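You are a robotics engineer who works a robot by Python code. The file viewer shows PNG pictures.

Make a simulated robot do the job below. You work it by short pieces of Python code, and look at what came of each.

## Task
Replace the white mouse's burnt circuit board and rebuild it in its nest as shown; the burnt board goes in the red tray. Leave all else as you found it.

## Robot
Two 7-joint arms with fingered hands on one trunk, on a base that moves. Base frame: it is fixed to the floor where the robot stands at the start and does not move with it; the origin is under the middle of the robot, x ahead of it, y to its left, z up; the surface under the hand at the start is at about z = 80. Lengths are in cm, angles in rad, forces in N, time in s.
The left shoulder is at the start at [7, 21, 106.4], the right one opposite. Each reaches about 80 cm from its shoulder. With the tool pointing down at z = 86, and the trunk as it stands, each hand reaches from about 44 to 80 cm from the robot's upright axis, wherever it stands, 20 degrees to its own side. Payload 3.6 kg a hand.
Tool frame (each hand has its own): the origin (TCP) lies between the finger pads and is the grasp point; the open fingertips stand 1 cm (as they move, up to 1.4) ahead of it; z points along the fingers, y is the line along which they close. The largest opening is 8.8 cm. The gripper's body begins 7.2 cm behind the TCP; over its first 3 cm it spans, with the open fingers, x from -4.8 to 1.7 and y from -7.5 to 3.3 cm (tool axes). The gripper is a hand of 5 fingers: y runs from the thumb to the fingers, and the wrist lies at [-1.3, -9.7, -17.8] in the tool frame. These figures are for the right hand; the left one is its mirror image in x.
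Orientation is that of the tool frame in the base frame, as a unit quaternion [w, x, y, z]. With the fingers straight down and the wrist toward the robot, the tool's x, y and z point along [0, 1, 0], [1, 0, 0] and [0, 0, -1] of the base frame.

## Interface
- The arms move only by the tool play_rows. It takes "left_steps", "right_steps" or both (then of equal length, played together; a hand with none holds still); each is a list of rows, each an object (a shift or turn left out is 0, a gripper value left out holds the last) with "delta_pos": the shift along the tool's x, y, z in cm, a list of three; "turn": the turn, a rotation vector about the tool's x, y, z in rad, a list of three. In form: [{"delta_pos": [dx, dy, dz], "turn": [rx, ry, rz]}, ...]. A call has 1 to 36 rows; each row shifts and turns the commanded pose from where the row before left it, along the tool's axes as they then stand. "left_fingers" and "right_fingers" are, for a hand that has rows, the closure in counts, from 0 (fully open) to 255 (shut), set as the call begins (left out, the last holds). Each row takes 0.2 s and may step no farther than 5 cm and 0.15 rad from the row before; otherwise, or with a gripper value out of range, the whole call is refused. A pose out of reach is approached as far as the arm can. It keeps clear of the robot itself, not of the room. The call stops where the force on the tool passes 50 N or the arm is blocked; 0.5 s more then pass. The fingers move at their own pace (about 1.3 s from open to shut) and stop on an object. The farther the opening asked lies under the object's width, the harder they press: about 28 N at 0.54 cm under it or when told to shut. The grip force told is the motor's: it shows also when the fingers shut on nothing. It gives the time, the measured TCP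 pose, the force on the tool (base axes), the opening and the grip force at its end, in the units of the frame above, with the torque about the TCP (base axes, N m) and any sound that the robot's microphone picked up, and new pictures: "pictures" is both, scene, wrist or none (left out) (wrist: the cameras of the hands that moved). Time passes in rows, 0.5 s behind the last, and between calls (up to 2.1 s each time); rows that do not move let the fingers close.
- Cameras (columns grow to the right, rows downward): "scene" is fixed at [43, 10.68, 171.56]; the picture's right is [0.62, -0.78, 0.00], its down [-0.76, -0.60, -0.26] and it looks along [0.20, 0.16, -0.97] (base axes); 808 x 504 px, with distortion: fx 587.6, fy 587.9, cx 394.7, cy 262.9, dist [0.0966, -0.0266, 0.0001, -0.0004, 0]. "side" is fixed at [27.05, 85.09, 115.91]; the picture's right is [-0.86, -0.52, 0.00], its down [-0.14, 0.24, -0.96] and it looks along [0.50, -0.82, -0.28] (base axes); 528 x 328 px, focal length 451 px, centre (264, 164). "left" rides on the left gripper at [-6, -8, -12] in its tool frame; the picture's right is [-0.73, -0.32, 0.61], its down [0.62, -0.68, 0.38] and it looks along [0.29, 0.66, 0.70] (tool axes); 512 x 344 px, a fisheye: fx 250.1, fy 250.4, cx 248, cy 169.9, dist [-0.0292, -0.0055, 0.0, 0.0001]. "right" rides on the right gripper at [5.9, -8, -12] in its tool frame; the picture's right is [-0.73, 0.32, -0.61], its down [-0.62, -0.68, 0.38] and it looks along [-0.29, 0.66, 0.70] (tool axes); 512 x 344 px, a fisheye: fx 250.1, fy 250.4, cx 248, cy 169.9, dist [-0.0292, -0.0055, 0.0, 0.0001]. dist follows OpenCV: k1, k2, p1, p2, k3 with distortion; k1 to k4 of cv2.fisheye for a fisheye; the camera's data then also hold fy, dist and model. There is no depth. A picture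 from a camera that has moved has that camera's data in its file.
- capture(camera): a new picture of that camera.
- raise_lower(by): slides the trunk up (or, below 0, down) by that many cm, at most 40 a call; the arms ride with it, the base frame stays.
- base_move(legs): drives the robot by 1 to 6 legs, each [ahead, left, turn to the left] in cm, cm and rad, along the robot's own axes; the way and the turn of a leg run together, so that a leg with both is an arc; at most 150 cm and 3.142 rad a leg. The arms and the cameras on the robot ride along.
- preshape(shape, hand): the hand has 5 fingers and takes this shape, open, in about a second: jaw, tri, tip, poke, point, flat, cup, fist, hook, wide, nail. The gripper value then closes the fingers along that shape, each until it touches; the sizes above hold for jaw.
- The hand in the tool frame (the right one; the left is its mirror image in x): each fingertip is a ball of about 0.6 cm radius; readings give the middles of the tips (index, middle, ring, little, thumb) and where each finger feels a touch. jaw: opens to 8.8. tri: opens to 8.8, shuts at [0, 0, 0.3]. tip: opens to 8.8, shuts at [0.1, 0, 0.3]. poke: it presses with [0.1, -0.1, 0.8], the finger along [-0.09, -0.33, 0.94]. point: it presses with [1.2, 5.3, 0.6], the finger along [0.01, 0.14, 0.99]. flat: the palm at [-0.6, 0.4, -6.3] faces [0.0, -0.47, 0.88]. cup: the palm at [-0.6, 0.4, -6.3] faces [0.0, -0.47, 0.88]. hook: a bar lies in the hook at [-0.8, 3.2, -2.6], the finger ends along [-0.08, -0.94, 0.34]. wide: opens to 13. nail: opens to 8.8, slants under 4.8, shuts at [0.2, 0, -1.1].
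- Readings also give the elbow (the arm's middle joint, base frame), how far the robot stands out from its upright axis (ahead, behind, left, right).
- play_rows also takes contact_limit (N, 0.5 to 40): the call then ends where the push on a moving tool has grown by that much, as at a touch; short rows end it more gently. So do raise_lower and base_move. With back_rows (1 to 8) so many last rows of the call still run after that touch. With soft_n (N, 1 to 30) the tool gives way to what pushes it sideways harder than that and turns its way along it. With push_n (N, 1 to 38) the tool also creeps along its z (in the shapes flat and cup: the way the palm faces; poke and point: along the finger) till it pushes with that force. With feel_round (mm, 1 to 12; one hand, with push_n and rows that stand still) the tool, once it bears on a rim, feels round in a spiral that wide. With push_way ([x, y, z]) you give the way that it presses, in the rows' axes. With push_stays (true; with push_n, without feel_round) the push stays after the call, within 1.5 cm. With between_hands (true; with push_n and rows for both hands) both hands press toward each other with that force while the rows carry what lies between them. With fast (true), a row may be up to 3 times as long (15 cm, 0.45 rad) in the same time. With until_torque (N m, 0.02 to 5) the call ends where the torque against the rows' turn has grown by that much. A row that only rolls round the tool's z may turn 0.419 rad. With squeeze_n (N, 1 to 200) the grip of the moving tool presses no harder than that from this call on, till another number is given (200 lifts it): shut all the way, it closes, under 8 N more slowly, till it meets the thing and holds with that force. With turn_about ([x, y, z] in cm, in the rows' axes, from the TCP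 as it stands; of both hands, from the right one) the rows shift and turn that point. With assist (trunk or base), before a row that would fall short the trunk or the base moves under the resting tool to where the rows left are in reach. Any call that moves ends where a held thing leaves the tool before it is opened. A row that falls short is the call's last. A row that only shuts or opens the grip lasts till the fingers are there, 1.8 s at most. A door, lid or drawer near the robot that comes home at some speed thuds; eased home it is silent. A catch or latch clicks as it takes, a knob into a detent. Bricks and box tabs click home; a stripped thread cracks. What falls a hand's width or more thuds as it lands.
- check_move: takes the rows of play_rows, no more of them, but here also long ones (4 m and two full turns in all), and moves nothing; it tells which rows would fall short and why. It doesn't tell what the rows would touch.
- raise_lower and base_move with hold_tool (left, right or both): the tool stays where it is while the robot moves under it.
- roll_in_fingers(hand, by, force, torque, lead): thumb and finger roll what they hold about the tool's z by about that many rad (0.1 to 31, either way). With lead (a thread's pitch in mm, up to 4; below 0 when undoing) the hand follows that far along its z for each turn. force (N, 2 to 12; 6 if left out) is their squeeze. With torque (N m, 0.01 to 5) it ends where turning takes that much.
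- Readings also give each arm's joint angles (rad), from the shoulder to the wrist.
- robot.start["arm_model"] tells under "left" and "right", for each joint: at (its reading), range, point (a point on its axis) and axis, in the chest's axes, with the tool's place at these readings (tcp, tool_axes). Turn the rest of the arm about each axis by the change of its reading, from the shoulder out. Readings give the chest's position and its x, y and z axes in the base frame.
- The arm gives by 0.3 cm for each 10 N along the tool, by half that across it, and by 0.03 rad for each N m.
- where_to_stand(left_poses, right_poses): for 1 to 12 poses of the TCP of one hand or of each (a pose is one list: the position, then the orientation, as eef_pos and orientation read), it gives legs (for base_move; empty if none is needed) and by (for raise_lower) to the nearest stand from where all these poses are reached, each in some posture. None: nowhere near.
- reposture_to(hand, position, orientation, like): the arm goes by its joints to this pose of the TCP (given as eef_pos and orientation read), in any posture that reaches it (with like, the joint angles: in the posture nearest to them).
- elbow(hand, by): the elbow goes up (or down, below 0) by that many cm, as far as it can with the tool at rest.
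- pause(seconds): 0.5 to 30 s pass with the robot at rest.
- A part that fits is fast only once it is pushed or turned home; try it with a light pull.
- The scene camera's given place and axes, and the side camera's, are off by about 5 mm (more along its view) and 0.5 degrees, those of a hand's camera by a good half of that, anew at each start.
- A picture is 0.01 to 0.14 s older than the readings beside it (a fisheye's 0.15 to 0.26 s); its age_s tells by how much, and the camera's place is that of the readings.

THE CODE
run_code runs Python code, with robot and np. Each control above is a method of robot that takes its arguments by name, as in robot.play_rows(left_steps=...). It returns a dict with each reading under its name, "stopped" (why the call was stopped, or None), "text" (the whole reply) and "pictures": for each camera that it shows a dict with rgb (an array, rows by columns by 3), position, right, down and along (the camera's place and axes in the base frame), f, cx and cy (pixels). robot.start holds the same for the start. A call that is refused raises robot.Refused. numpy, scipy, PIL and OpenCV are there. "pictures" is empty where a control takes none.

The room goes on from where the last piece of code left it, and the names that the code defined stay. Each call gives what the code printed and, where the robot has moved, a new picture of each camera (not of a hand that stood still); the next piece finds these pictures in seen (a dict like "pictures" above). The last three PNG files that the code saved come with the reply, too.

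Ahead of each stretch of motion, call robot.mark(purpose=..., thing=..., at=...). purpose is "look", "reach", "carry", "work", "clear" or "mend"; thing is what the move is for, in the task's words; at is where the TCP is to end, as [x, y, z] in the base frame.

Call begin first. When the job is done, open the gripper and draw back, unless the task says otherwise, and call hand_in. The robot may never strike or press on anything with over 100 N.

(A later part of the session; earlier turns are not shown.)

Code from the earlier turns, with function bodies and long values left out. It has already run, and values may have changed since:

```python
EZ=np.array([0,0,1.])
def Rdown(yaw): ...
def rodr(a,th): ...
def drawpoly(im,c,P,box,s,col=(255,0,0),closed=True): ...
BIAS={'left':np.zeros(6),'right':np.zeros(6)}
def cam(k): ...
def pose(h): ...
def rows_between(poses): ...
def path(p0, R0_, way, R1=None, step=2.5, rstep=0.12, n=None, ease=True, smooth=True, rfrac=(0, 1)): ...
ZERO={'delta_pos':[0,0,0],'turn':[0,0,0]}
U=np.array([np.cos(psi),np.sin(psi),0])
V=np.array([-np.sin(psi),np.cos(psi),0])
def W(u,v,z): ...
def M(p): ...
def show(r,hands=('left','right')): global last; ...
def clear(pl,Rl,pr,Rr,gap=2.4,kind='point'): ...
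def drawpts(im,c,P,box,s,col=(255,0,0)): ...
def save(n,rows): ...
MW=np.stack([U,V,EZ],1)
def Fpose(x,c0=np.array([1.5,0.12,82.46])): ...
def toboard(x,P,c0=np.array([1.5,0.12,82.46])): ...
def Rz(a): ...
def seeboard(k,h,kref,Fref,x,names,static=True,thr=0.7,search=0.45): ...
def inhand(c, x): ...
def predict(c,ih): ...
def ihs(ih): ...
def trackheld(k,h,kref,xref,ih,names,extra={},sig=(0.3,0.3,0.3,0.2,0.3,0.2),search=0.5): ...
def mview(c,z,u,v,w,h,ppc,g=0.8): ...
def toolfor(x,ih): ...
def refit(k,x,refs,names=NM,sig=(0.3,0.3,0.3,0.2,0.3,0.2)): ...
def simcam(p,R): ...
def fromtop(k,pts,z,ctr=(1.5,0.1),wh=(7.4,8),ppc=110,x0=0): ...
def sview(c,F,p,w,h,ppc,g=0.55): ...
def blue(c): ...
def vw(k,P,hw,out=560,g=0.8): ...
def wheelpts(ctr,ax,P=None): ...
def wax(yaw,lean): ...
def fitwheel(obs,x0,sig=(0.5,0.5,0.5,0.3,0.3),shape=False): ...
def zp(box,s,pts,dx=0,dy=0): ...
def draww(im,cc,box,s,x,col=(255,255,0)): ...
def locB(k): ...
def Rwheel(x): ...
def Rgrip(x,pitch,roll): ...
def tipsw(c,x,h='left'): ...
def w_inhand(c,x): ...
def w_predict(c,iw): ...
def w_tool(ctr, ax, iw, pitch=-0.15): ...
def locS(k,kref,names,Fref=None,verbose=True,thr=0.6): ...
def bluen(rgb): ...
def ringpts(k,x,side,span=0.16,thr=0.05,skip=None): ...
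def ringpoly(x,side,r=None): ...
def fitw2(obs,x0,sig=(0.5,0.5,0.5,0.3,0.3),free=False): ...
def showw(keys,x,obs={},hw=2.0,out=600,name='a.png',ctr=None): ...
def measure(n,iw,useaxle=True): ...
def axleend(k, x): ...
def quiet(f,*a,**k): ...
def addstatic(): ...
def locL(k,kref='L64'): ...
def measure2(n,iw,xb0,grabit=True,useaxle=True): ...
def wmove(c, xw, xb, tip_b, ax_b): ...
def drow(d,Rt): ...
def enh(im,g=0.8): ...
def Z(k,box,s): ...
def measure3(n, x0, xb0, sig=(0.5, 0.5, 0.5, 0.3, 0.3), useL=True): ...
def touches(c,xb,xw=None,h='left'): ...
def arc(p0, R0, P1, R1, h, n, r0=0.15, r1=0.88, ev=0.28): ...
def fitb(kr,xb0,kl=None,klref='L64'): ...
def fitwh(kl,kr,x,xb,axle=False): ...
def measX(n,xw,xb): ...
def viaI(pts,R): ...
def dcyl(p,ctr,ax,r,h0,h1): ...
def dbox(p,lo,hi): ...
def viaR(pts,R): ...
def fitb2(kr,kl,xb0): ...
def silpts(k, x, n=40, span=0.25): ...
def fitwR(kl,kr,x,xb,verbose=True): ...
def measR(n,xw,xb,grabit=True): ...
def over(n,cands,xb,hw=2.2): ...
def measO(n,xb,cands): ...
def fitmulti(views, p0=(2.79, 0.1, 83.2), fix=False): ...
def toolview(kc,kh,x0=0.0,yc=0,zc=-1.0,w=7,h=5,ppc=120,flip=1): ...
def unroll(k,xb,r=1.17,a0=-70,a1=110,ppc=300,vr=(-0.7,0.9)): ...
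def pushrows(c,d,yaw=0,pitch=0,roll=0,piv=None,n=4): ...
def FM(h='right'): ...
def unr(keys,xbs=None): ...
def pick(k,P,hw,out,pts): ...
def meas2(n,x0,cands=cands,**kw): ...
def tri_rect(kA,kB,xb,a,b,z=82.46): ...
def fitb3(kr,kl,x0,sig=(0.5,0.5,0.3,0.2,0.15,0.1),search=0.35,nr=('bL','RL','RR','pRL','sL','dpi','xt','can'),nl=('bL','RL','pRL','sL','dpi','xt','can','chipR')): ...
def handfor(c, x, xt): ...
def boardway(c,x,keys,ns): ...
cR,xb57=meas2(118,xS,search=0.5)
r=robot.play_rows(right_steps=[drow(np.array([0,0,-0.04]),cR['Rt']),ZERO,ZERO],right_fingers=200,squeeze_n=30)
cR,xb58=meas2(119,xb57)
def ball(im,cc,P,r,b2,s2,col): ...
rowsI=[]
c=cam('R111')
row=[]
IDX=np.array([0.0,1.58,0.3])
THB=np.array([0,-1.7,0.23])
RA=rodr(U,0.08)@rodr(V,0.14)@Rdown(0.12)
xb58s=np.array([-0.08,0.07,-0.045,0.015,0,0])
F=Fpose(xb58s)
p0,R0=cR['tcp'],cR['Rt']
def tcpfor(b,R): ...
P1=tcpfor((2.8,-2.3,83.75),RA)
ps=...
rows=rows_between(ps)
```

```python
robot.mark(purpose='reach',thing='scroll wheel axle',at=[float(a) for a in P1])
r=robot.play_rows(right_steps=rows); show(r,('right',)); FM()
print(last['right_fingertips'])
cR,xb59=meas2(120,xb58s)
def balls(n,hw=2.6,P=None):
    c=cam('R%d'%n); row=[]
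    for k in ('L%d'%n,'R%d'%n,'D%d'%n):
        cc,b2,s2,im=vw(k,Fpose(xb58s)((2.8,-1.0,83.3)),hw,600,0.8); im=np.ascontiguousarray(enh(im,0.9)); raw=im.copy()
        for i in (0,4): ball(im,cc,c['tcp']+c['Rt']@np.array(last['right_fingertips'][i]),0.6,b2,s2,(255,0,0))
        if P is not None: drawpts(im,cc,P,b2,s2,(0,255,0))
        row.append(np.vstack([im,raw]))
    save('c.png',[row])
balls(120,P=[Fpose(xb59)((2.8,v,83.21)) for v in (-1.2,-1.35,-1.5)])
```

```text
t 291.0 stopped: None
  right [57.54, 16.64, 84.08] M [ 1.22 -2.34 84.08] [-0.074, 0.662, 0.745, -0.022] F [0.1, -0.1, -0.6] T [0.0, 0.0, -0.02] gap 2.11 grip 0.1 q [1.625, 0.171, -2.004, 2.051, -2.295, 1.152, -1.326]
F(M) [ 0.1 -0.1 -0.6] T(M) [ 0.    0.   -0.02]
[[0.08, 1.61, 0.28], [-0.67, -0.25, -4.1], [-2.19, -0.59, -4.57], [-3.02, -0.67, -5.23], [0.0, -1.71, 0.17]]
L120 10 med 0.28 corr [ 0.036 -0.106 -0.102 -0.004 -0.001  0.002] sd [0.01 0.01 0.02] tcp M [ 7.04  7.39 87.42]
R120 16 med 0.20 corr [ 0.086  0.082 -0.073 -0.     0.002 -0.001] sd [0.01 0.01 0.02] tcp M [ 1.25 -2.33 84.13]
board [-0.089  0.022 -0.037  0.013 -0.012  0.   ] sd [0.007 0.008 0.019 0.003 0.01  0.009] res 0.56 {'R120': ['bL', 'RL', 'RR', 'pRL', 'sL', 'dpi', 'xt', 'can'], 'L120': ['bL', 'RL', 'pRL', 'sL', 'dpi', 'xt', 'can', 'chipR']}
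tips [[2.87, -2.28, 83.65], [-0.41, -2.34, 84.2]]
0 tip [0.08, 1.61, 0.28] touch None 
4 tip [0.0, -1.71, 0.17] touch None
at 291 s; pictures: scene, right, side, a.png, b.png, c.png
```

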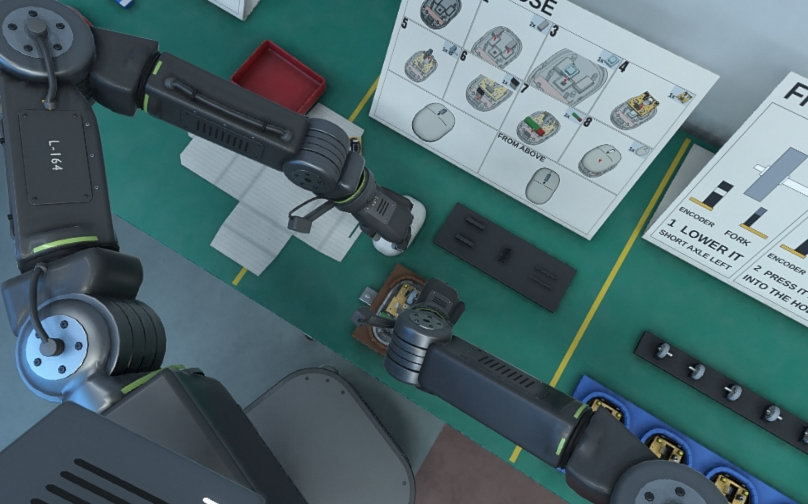

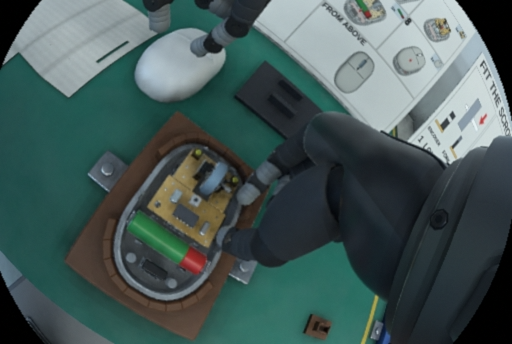

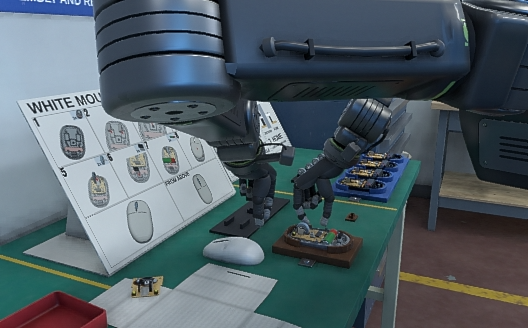

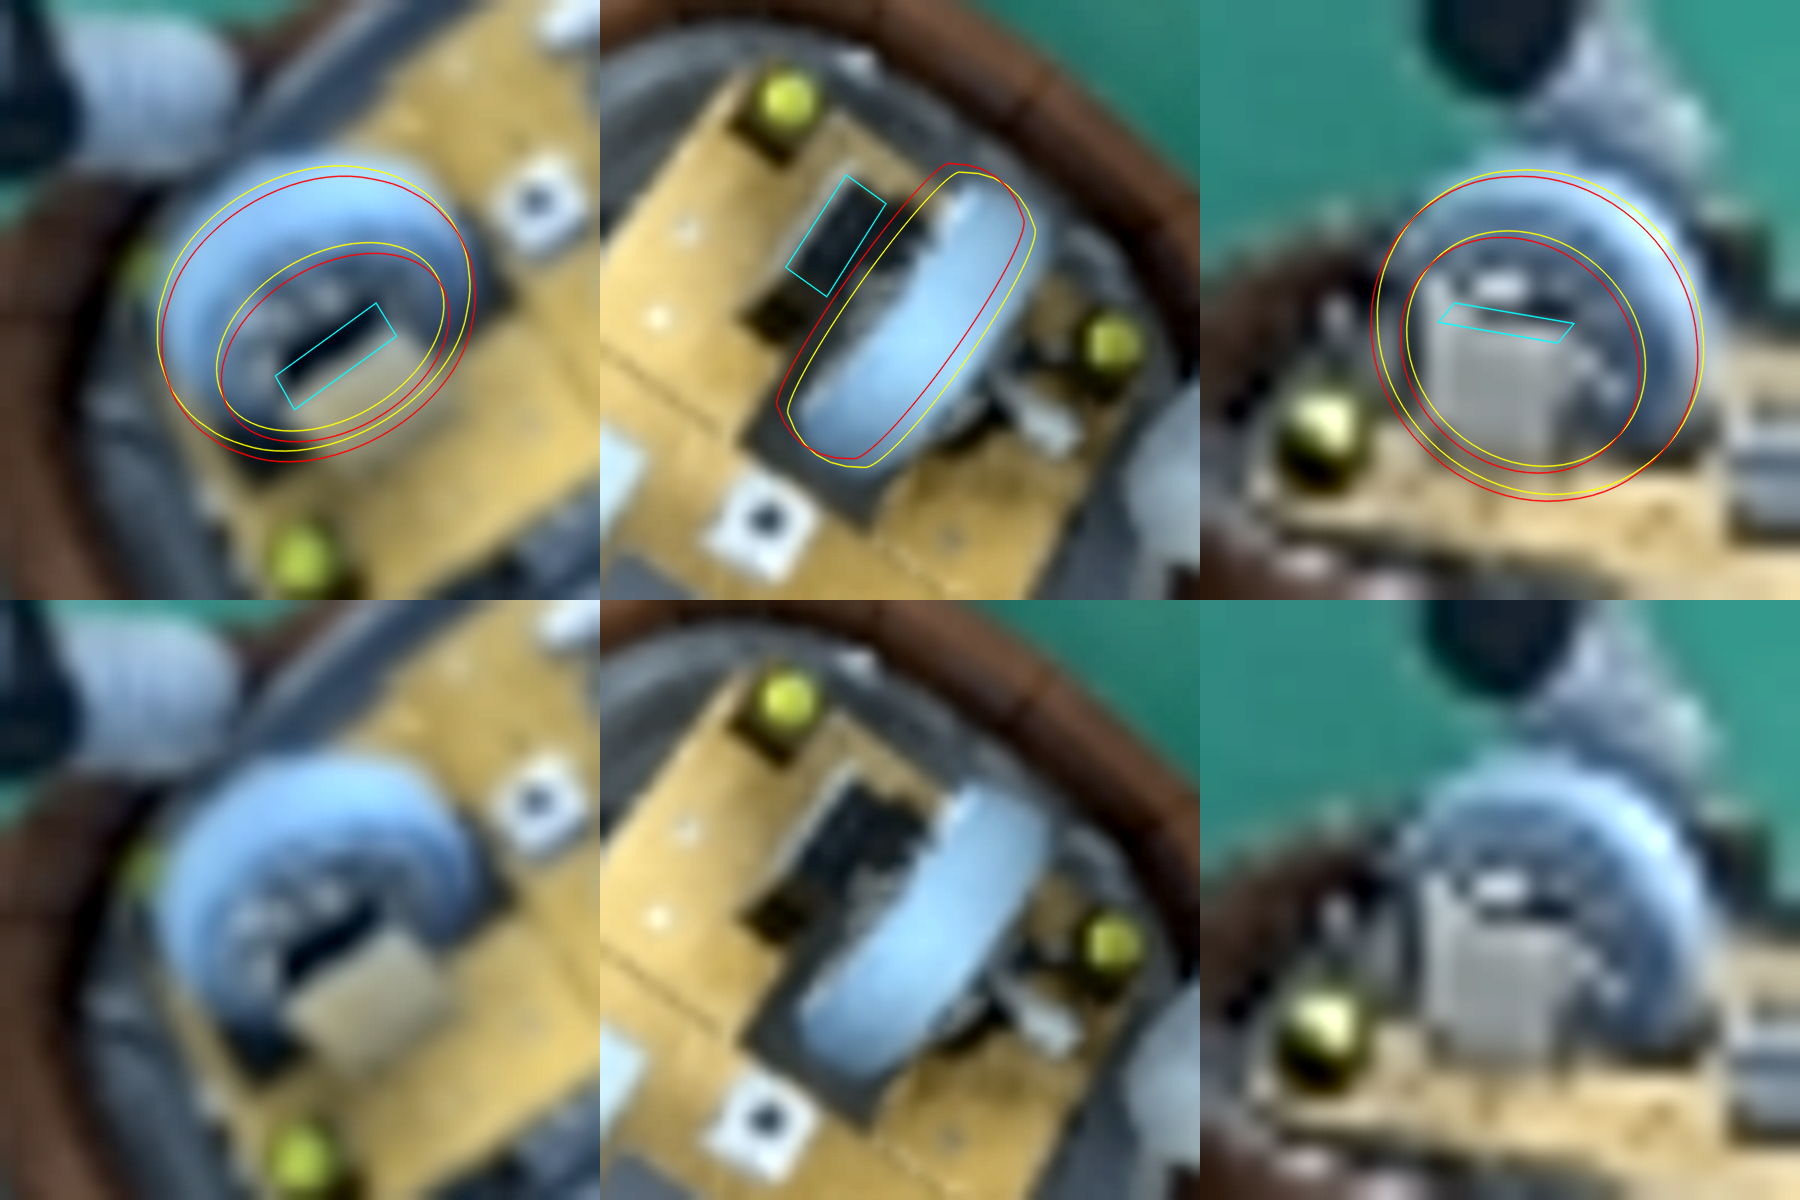

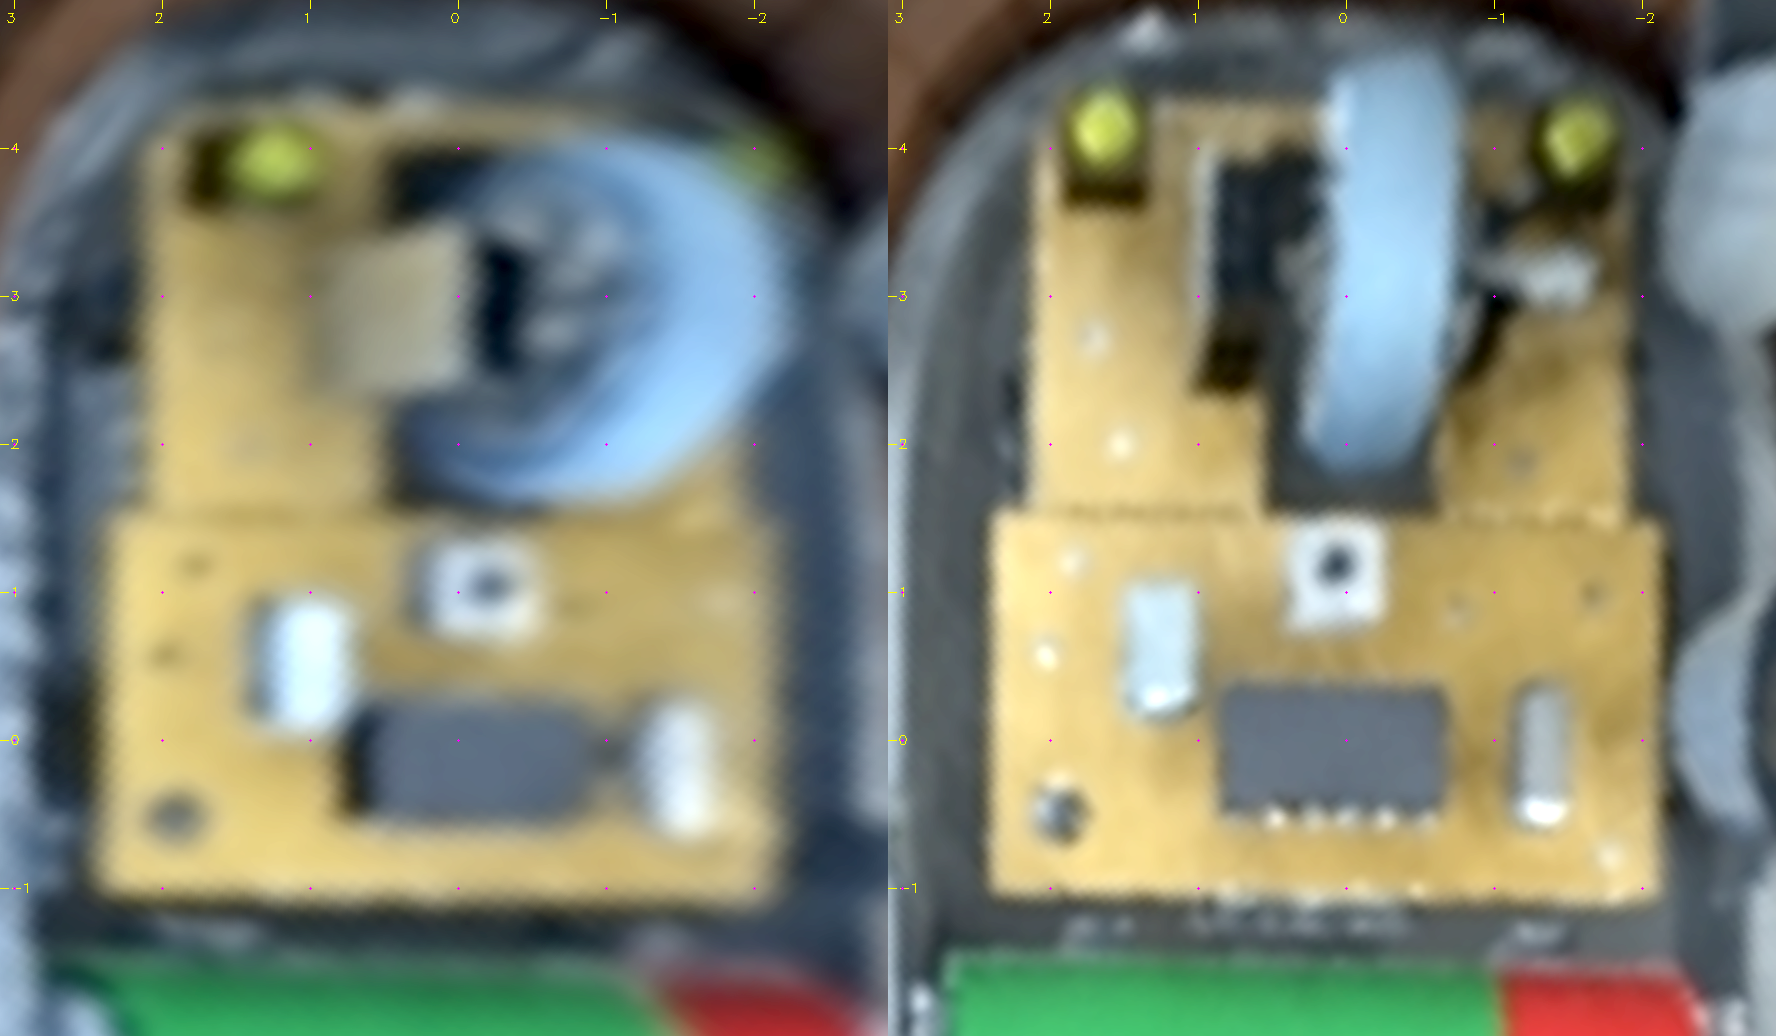

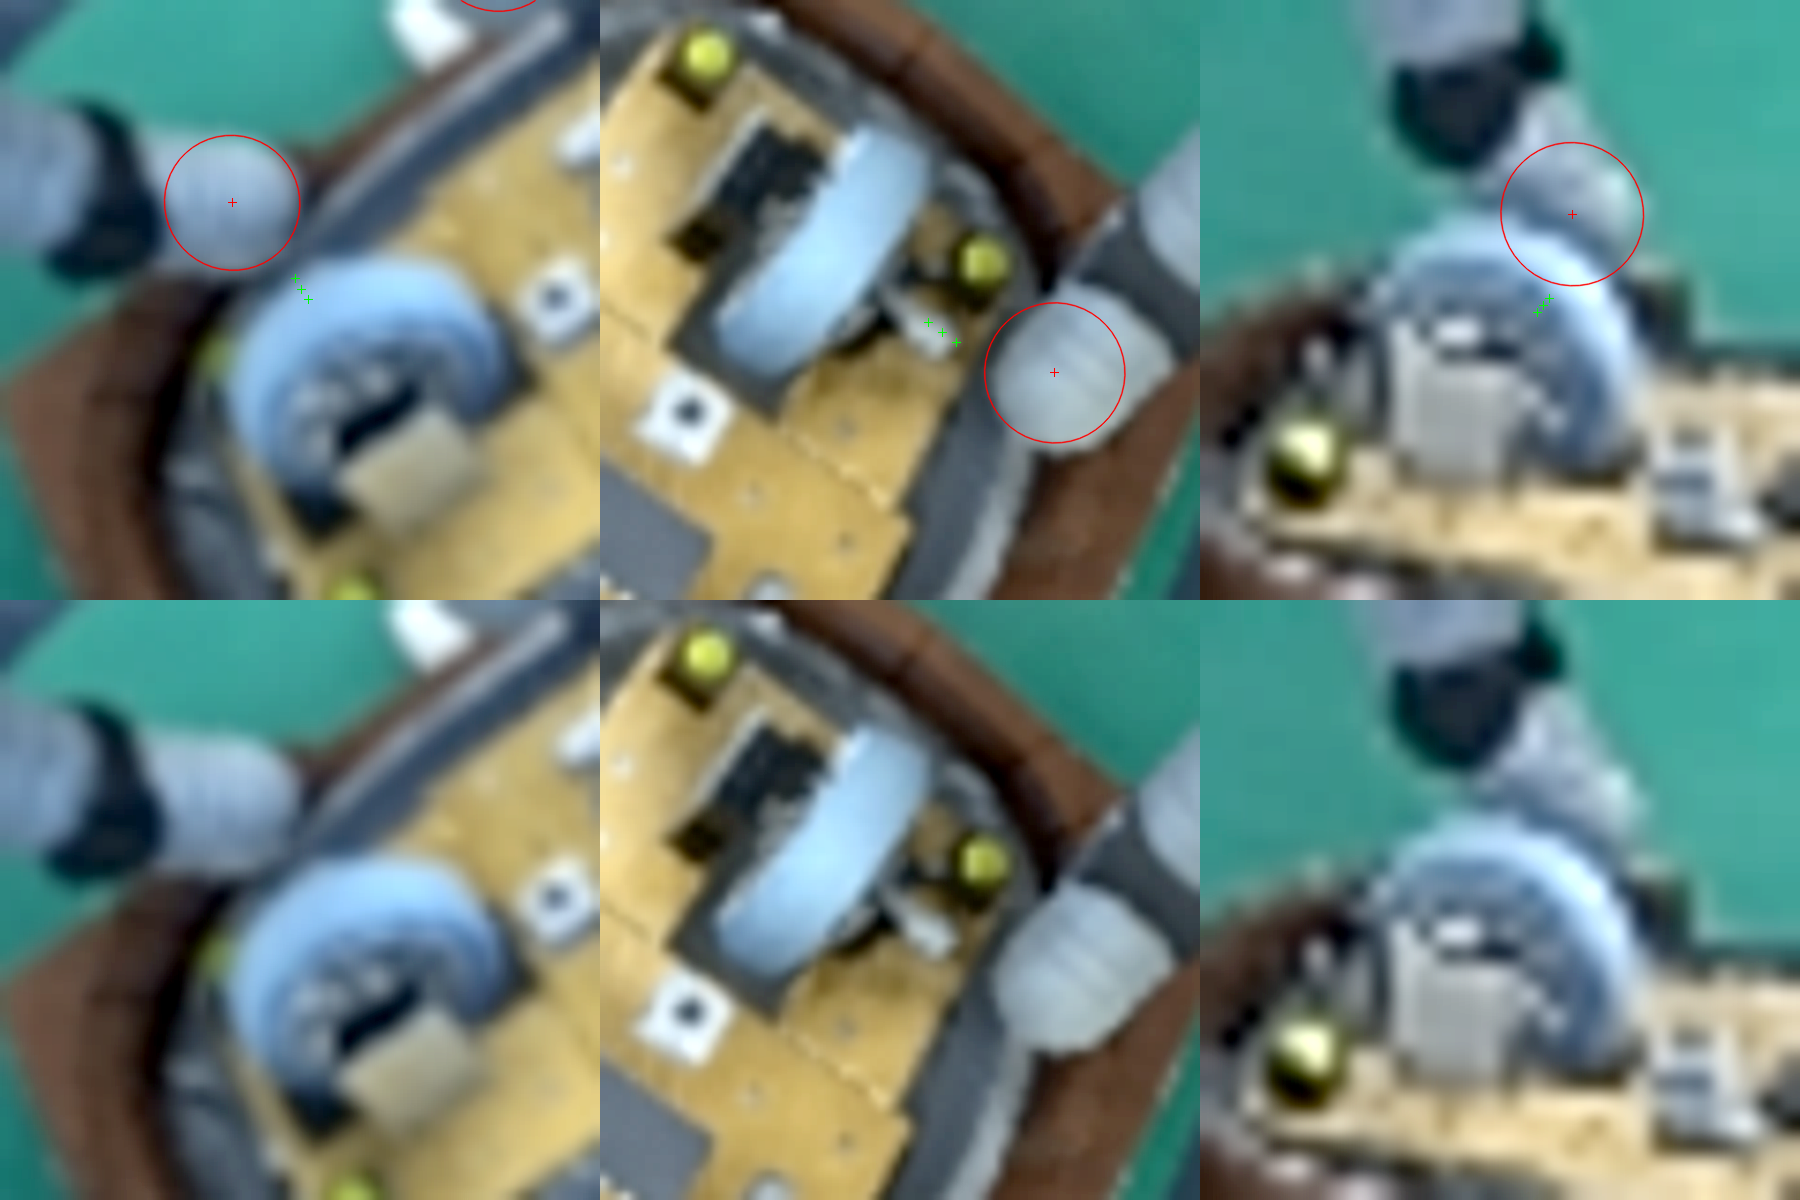

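```python
IDX=np.array([0.08,1.61,0.28]); F=Fpose(xb59)
p0,R0=cR['tcp'],cR['Rt']
a=F((2.75,-2.22,83.41))-R0@IDX; b=F((2.75,-1.72,83.39))-R0@IDX
ps=path(p0,R0,[a],n=2,ease=False)+path(a,R0,[b],n=5,ease=False)[1:]
robot.mark(purpose='work',thing='scroll wheel',at=[float(v) for v in b])
r=robot.play_rows(right_steps=rows_between(ps)+[ZERO]*2,contact_limit=6); show(r,('right',)); FM()
print(last['right_fingertips'])
cR,xb60=meas2(121,xb59)
balls(121,P=[Fpose(xb60)((2.8,v,83.21)) for v in (-1.2,-1.35,-1.5)])
```

```text
t 293.0 stopped: None
  right [57.38, 17.19, 83.94] M [ 1.13 -1.78 83.94] [-0.074, 0.663, 0.745, -0.022] F [0.4, -1.3, -0.5] T [-0.01, 0.03, -0.02] gap 2.09 grip 0.0 q [1.616, 0.152, -2.002, 2.042, -2.299, 1.161, -1.316]
  | left_mean force: [-0.26, 0.34, 0.05]
  | right_mean force: [0.26, -0.36, -0.26]
  | right_touch: [[0.29, 1.83, 0.69], -, -, -, -]
F(M) [ 0.2 -1.3 -0.5] T(M) [-0.006  0.031 -0.02 ]
[[0.08, 1.61, 0.28], [-0.67, -0.25, -4.1], [-2.19, -0.59, -4.57], [-3.02, -0.67, -5.23], [0.0, -1.71, 0.17]]
L121 10 med 0.20 corr [ 0.04  -0.094 -0.114 -0.003 -0.002  0.003] sd [0.01 0.01 0.02] tcp M [ 7.04  7.39 87.41]
R121 17 med 0.20 corr [ 0.061  0.132 -0.178 -0.     0.003  0.   ] sd [0.01 0.01 0.02] tcp M [ 1.14 -1.71 83.89]
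board [-0.051  0.094 -0.082  0.019  0.017 -0.004] sd [0.008 0.009 0.019 0.004 0.01  0.009] res 0.83 {'R121': ['bL', 'RL', 'pRL', 'sL', 'dpi', 'xt', 'can'], 'L121': ['bL', 'RL', 'pRL', 'sL', 'dpi', 'xt', 'can', 'chipR']}
tips [[2.72, -1.71, 83.51], [-0.56, -1.73, 84.07]]
0 tip [0.08, 1.61, 0.28] touch [ 2.89 -1.47 83.09] 
4 tip [0.0, -1.71, 0.17] touch None
at 293 s; pictures: scene, right, side, a.png, b.png, c.png
```

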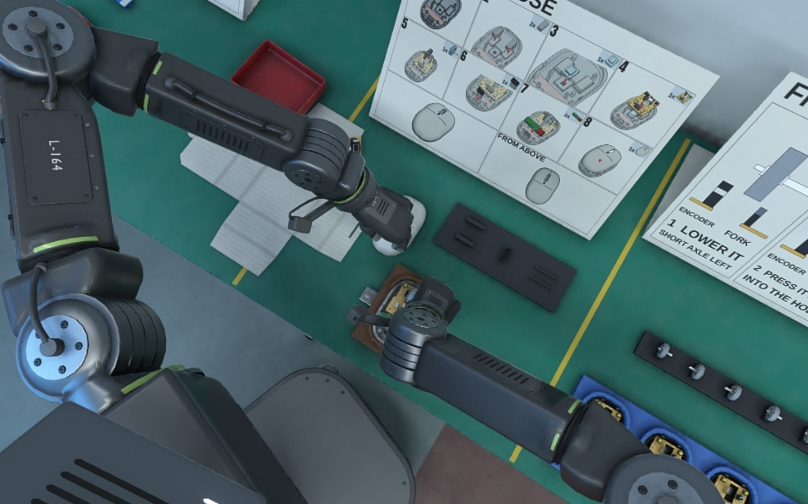

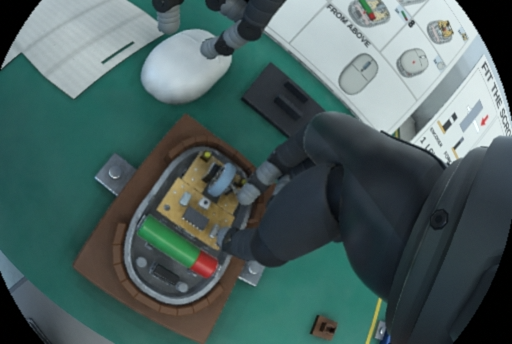

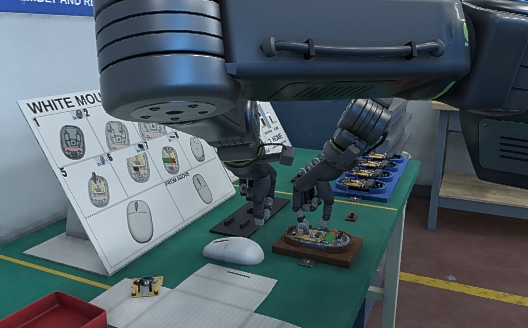

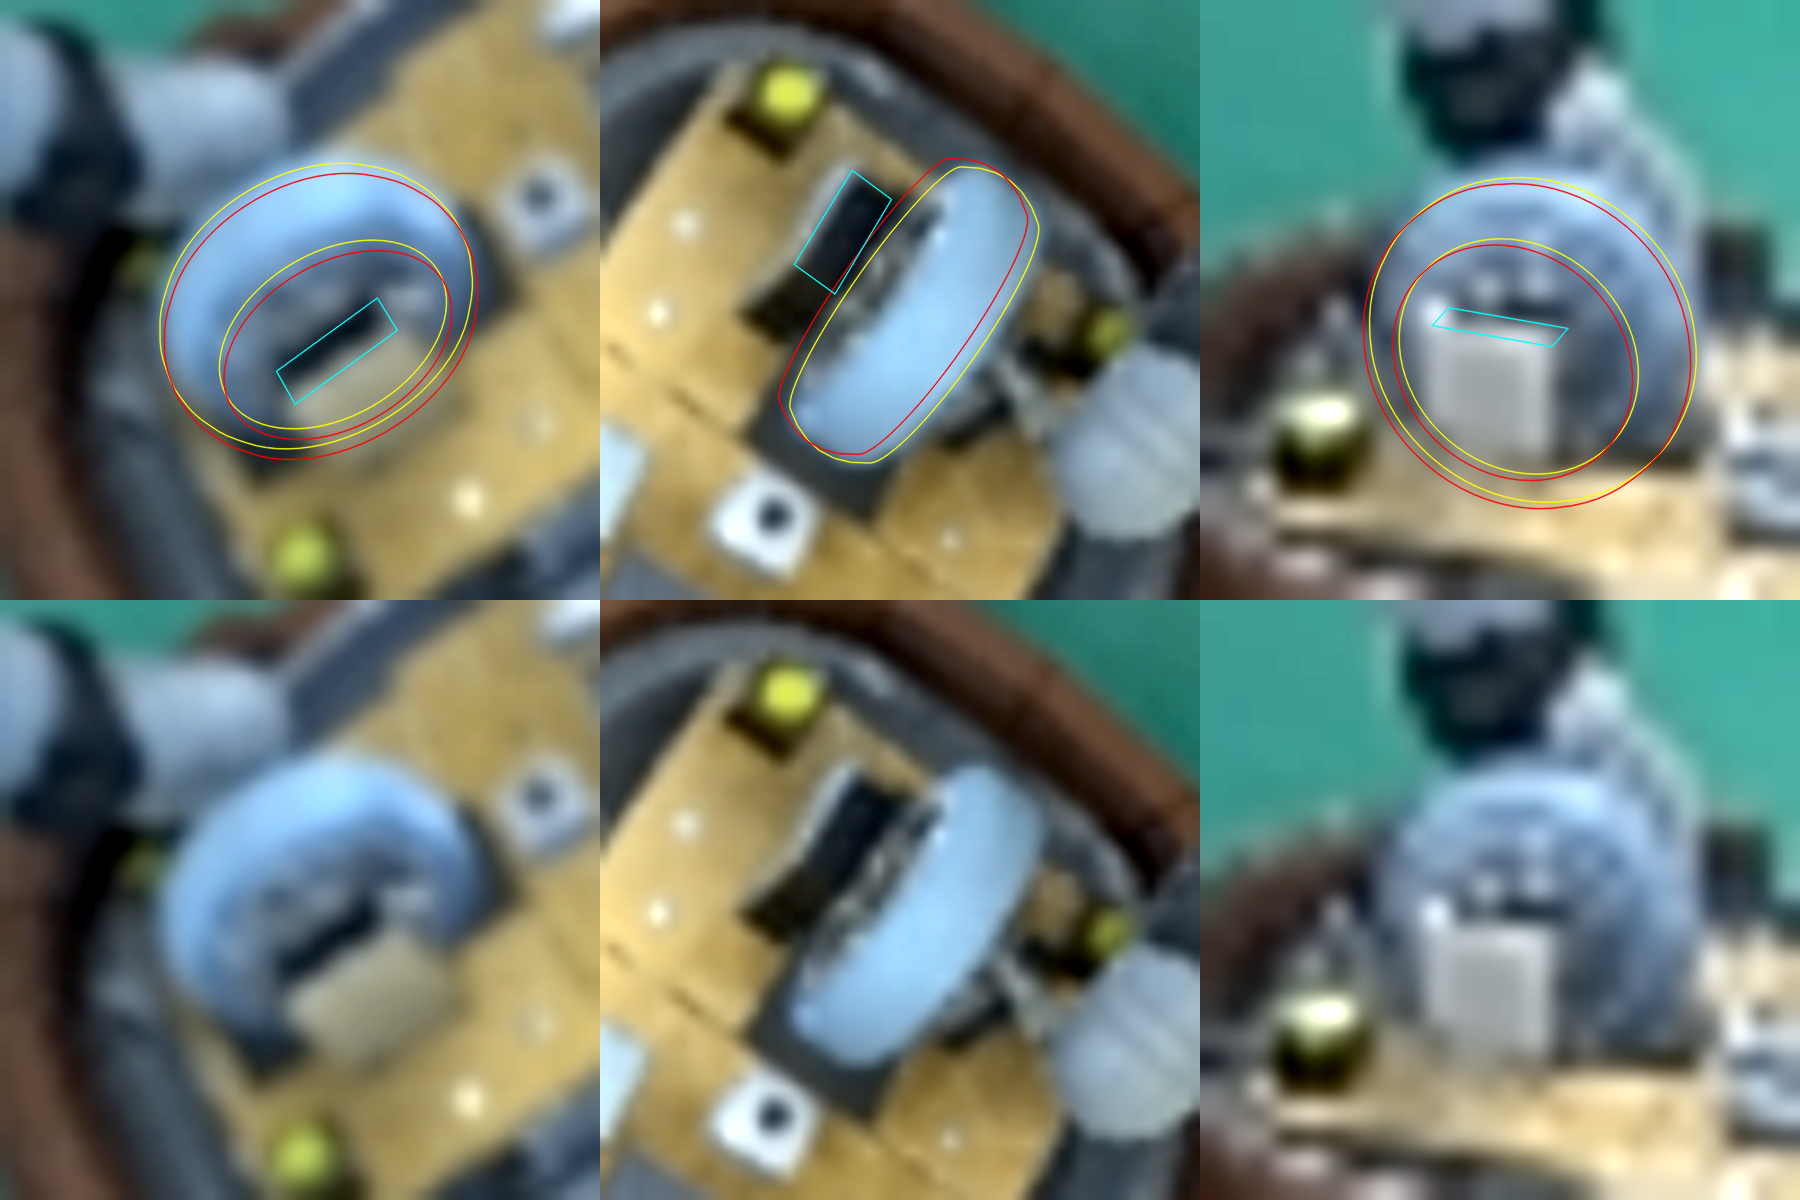

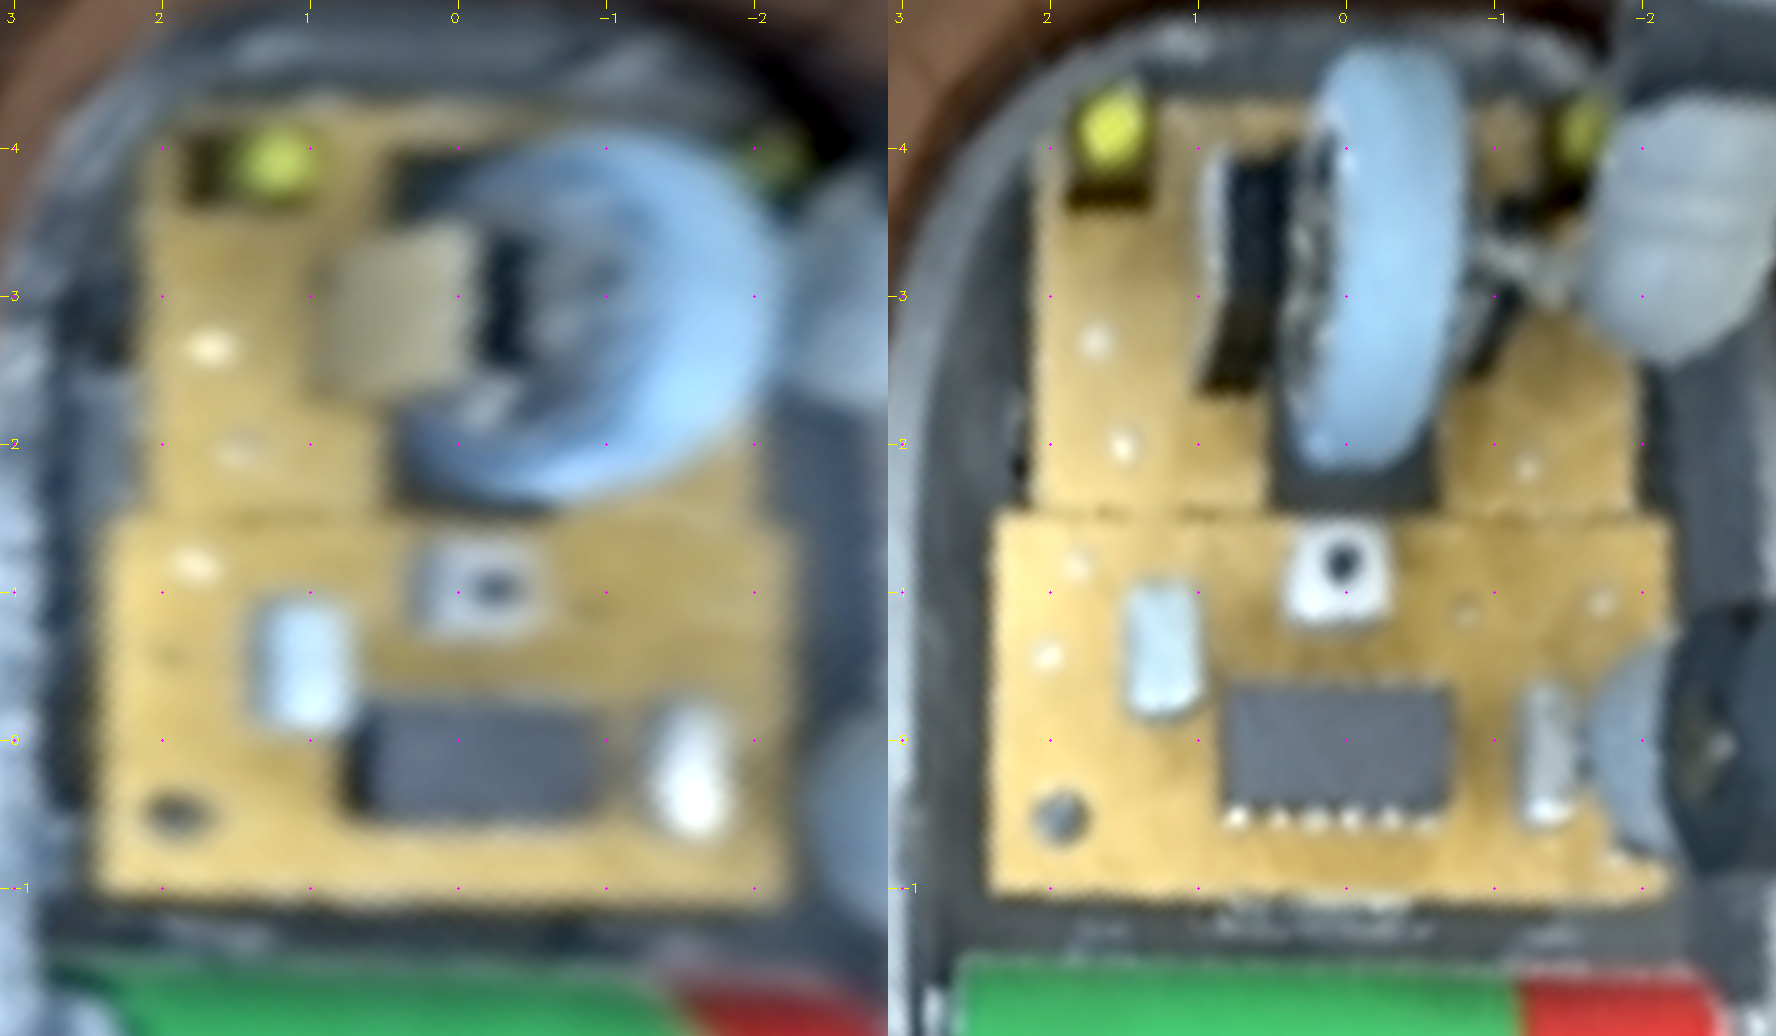

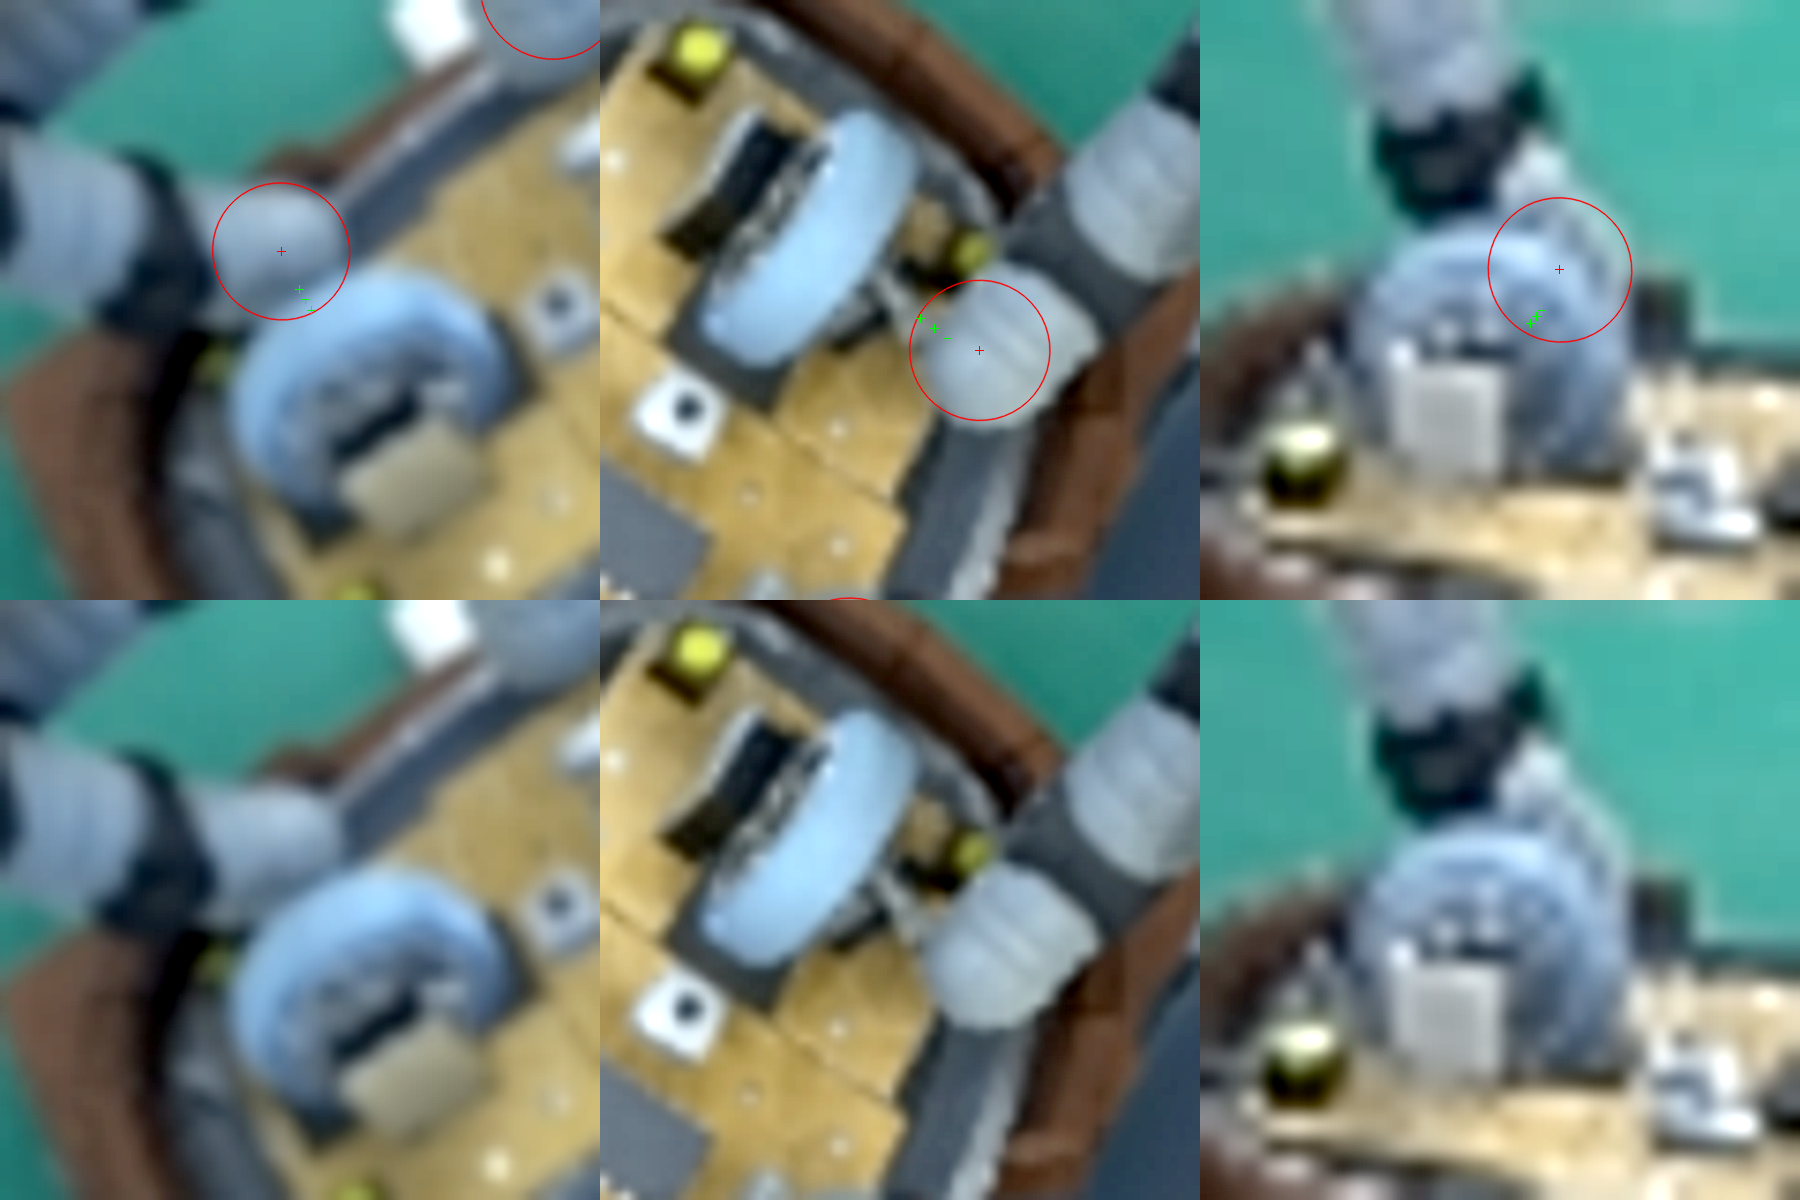

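```python
robot.mark(purpose='work',thing='scroll wheel',at=[float(v) for v in cR['tcp']+0.25*V])
r=robot.play_rows(right_steps=[drow(MW@np.array([0.0,0.0625,-0.008]),cR['Rt'])]*4+[ZERO]*3,contact_limit=12); show(r,('right',)); FM()
print(last['right_fingertips'])
cR,xb61=meas2(122,xb60)
balls(122,P=[Fpose(xb61)((2.8,v,83.21)) for v in (-1.2,-1.35,-1.5)])
```

```text
t 295.1 stopped: None
  right [57.37, 17.39, 83.88] M [ 1.14 -1.58 83.88] [-0.074, 0.663, 0.745, -0.023] F [-0.3, -2.7, 0.9] T [-0.02, 0.02, -0.05] gap 1.94 grip 0.0 q [1.613, 0.141, -2.014, 2.033, -2.306, 1.157, -1.306]
  | left_mean force: [-0.01, 0.0, -0.15]
  | right_mean force: [0.29, -2.33, 0.35]
  | right_touch: [[0.45, 1.47, 0.3], -, -, -, -]
F(M) [-0.6 -2.6  0.9] T(M) [-0.017  0.022 -0.05 ]
[[0.02, 1.48, 0.34], [-0.67, -0.25, -4.1], [-2.19, -0.59, -4.57], [-3.02, -0.67, -5.23], [0.0, -1.71, 0.17]]
L122 10 med 0.19 corr [ 0.031 -0.097 -0.102 -0.003 -0.002  0.003] sd [0.01 0.01 0.02] tcp M [ 7.04  7.37 87.42]
R122 15 med 0.19 corr [ 0.013  0.104 -0.115  0.     0.001 -0.001] sd [0.01 0.01 0.02] tcp M [ 1.1  -1.53 83.89]
board [-0.06   0.133 -0.054  0.025  0.013 -0.012] sd [0.009 0.009 0.02  0.004 0.011 0.009] res 0.56 {'R122': ['bL', 'RL', 'pRL', 'sL', 'dpi', 'can'], 'L122': ['bL', 'RL', 'pRL', 'sL', 'dpi', 'xt', 'can', 'chipR']}
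tips [[2.55, -1.63, 83.42], [-0.58, -1.58, 84.05]]
0 tip [0.02, 1.48, 0.34] touch [ 2.56 -1.21 83.49] 
4 tip [0.0, -1.71, 0.17] touch None
at 295 s; pictures: scene, side, a.png, b.png, c.png
```

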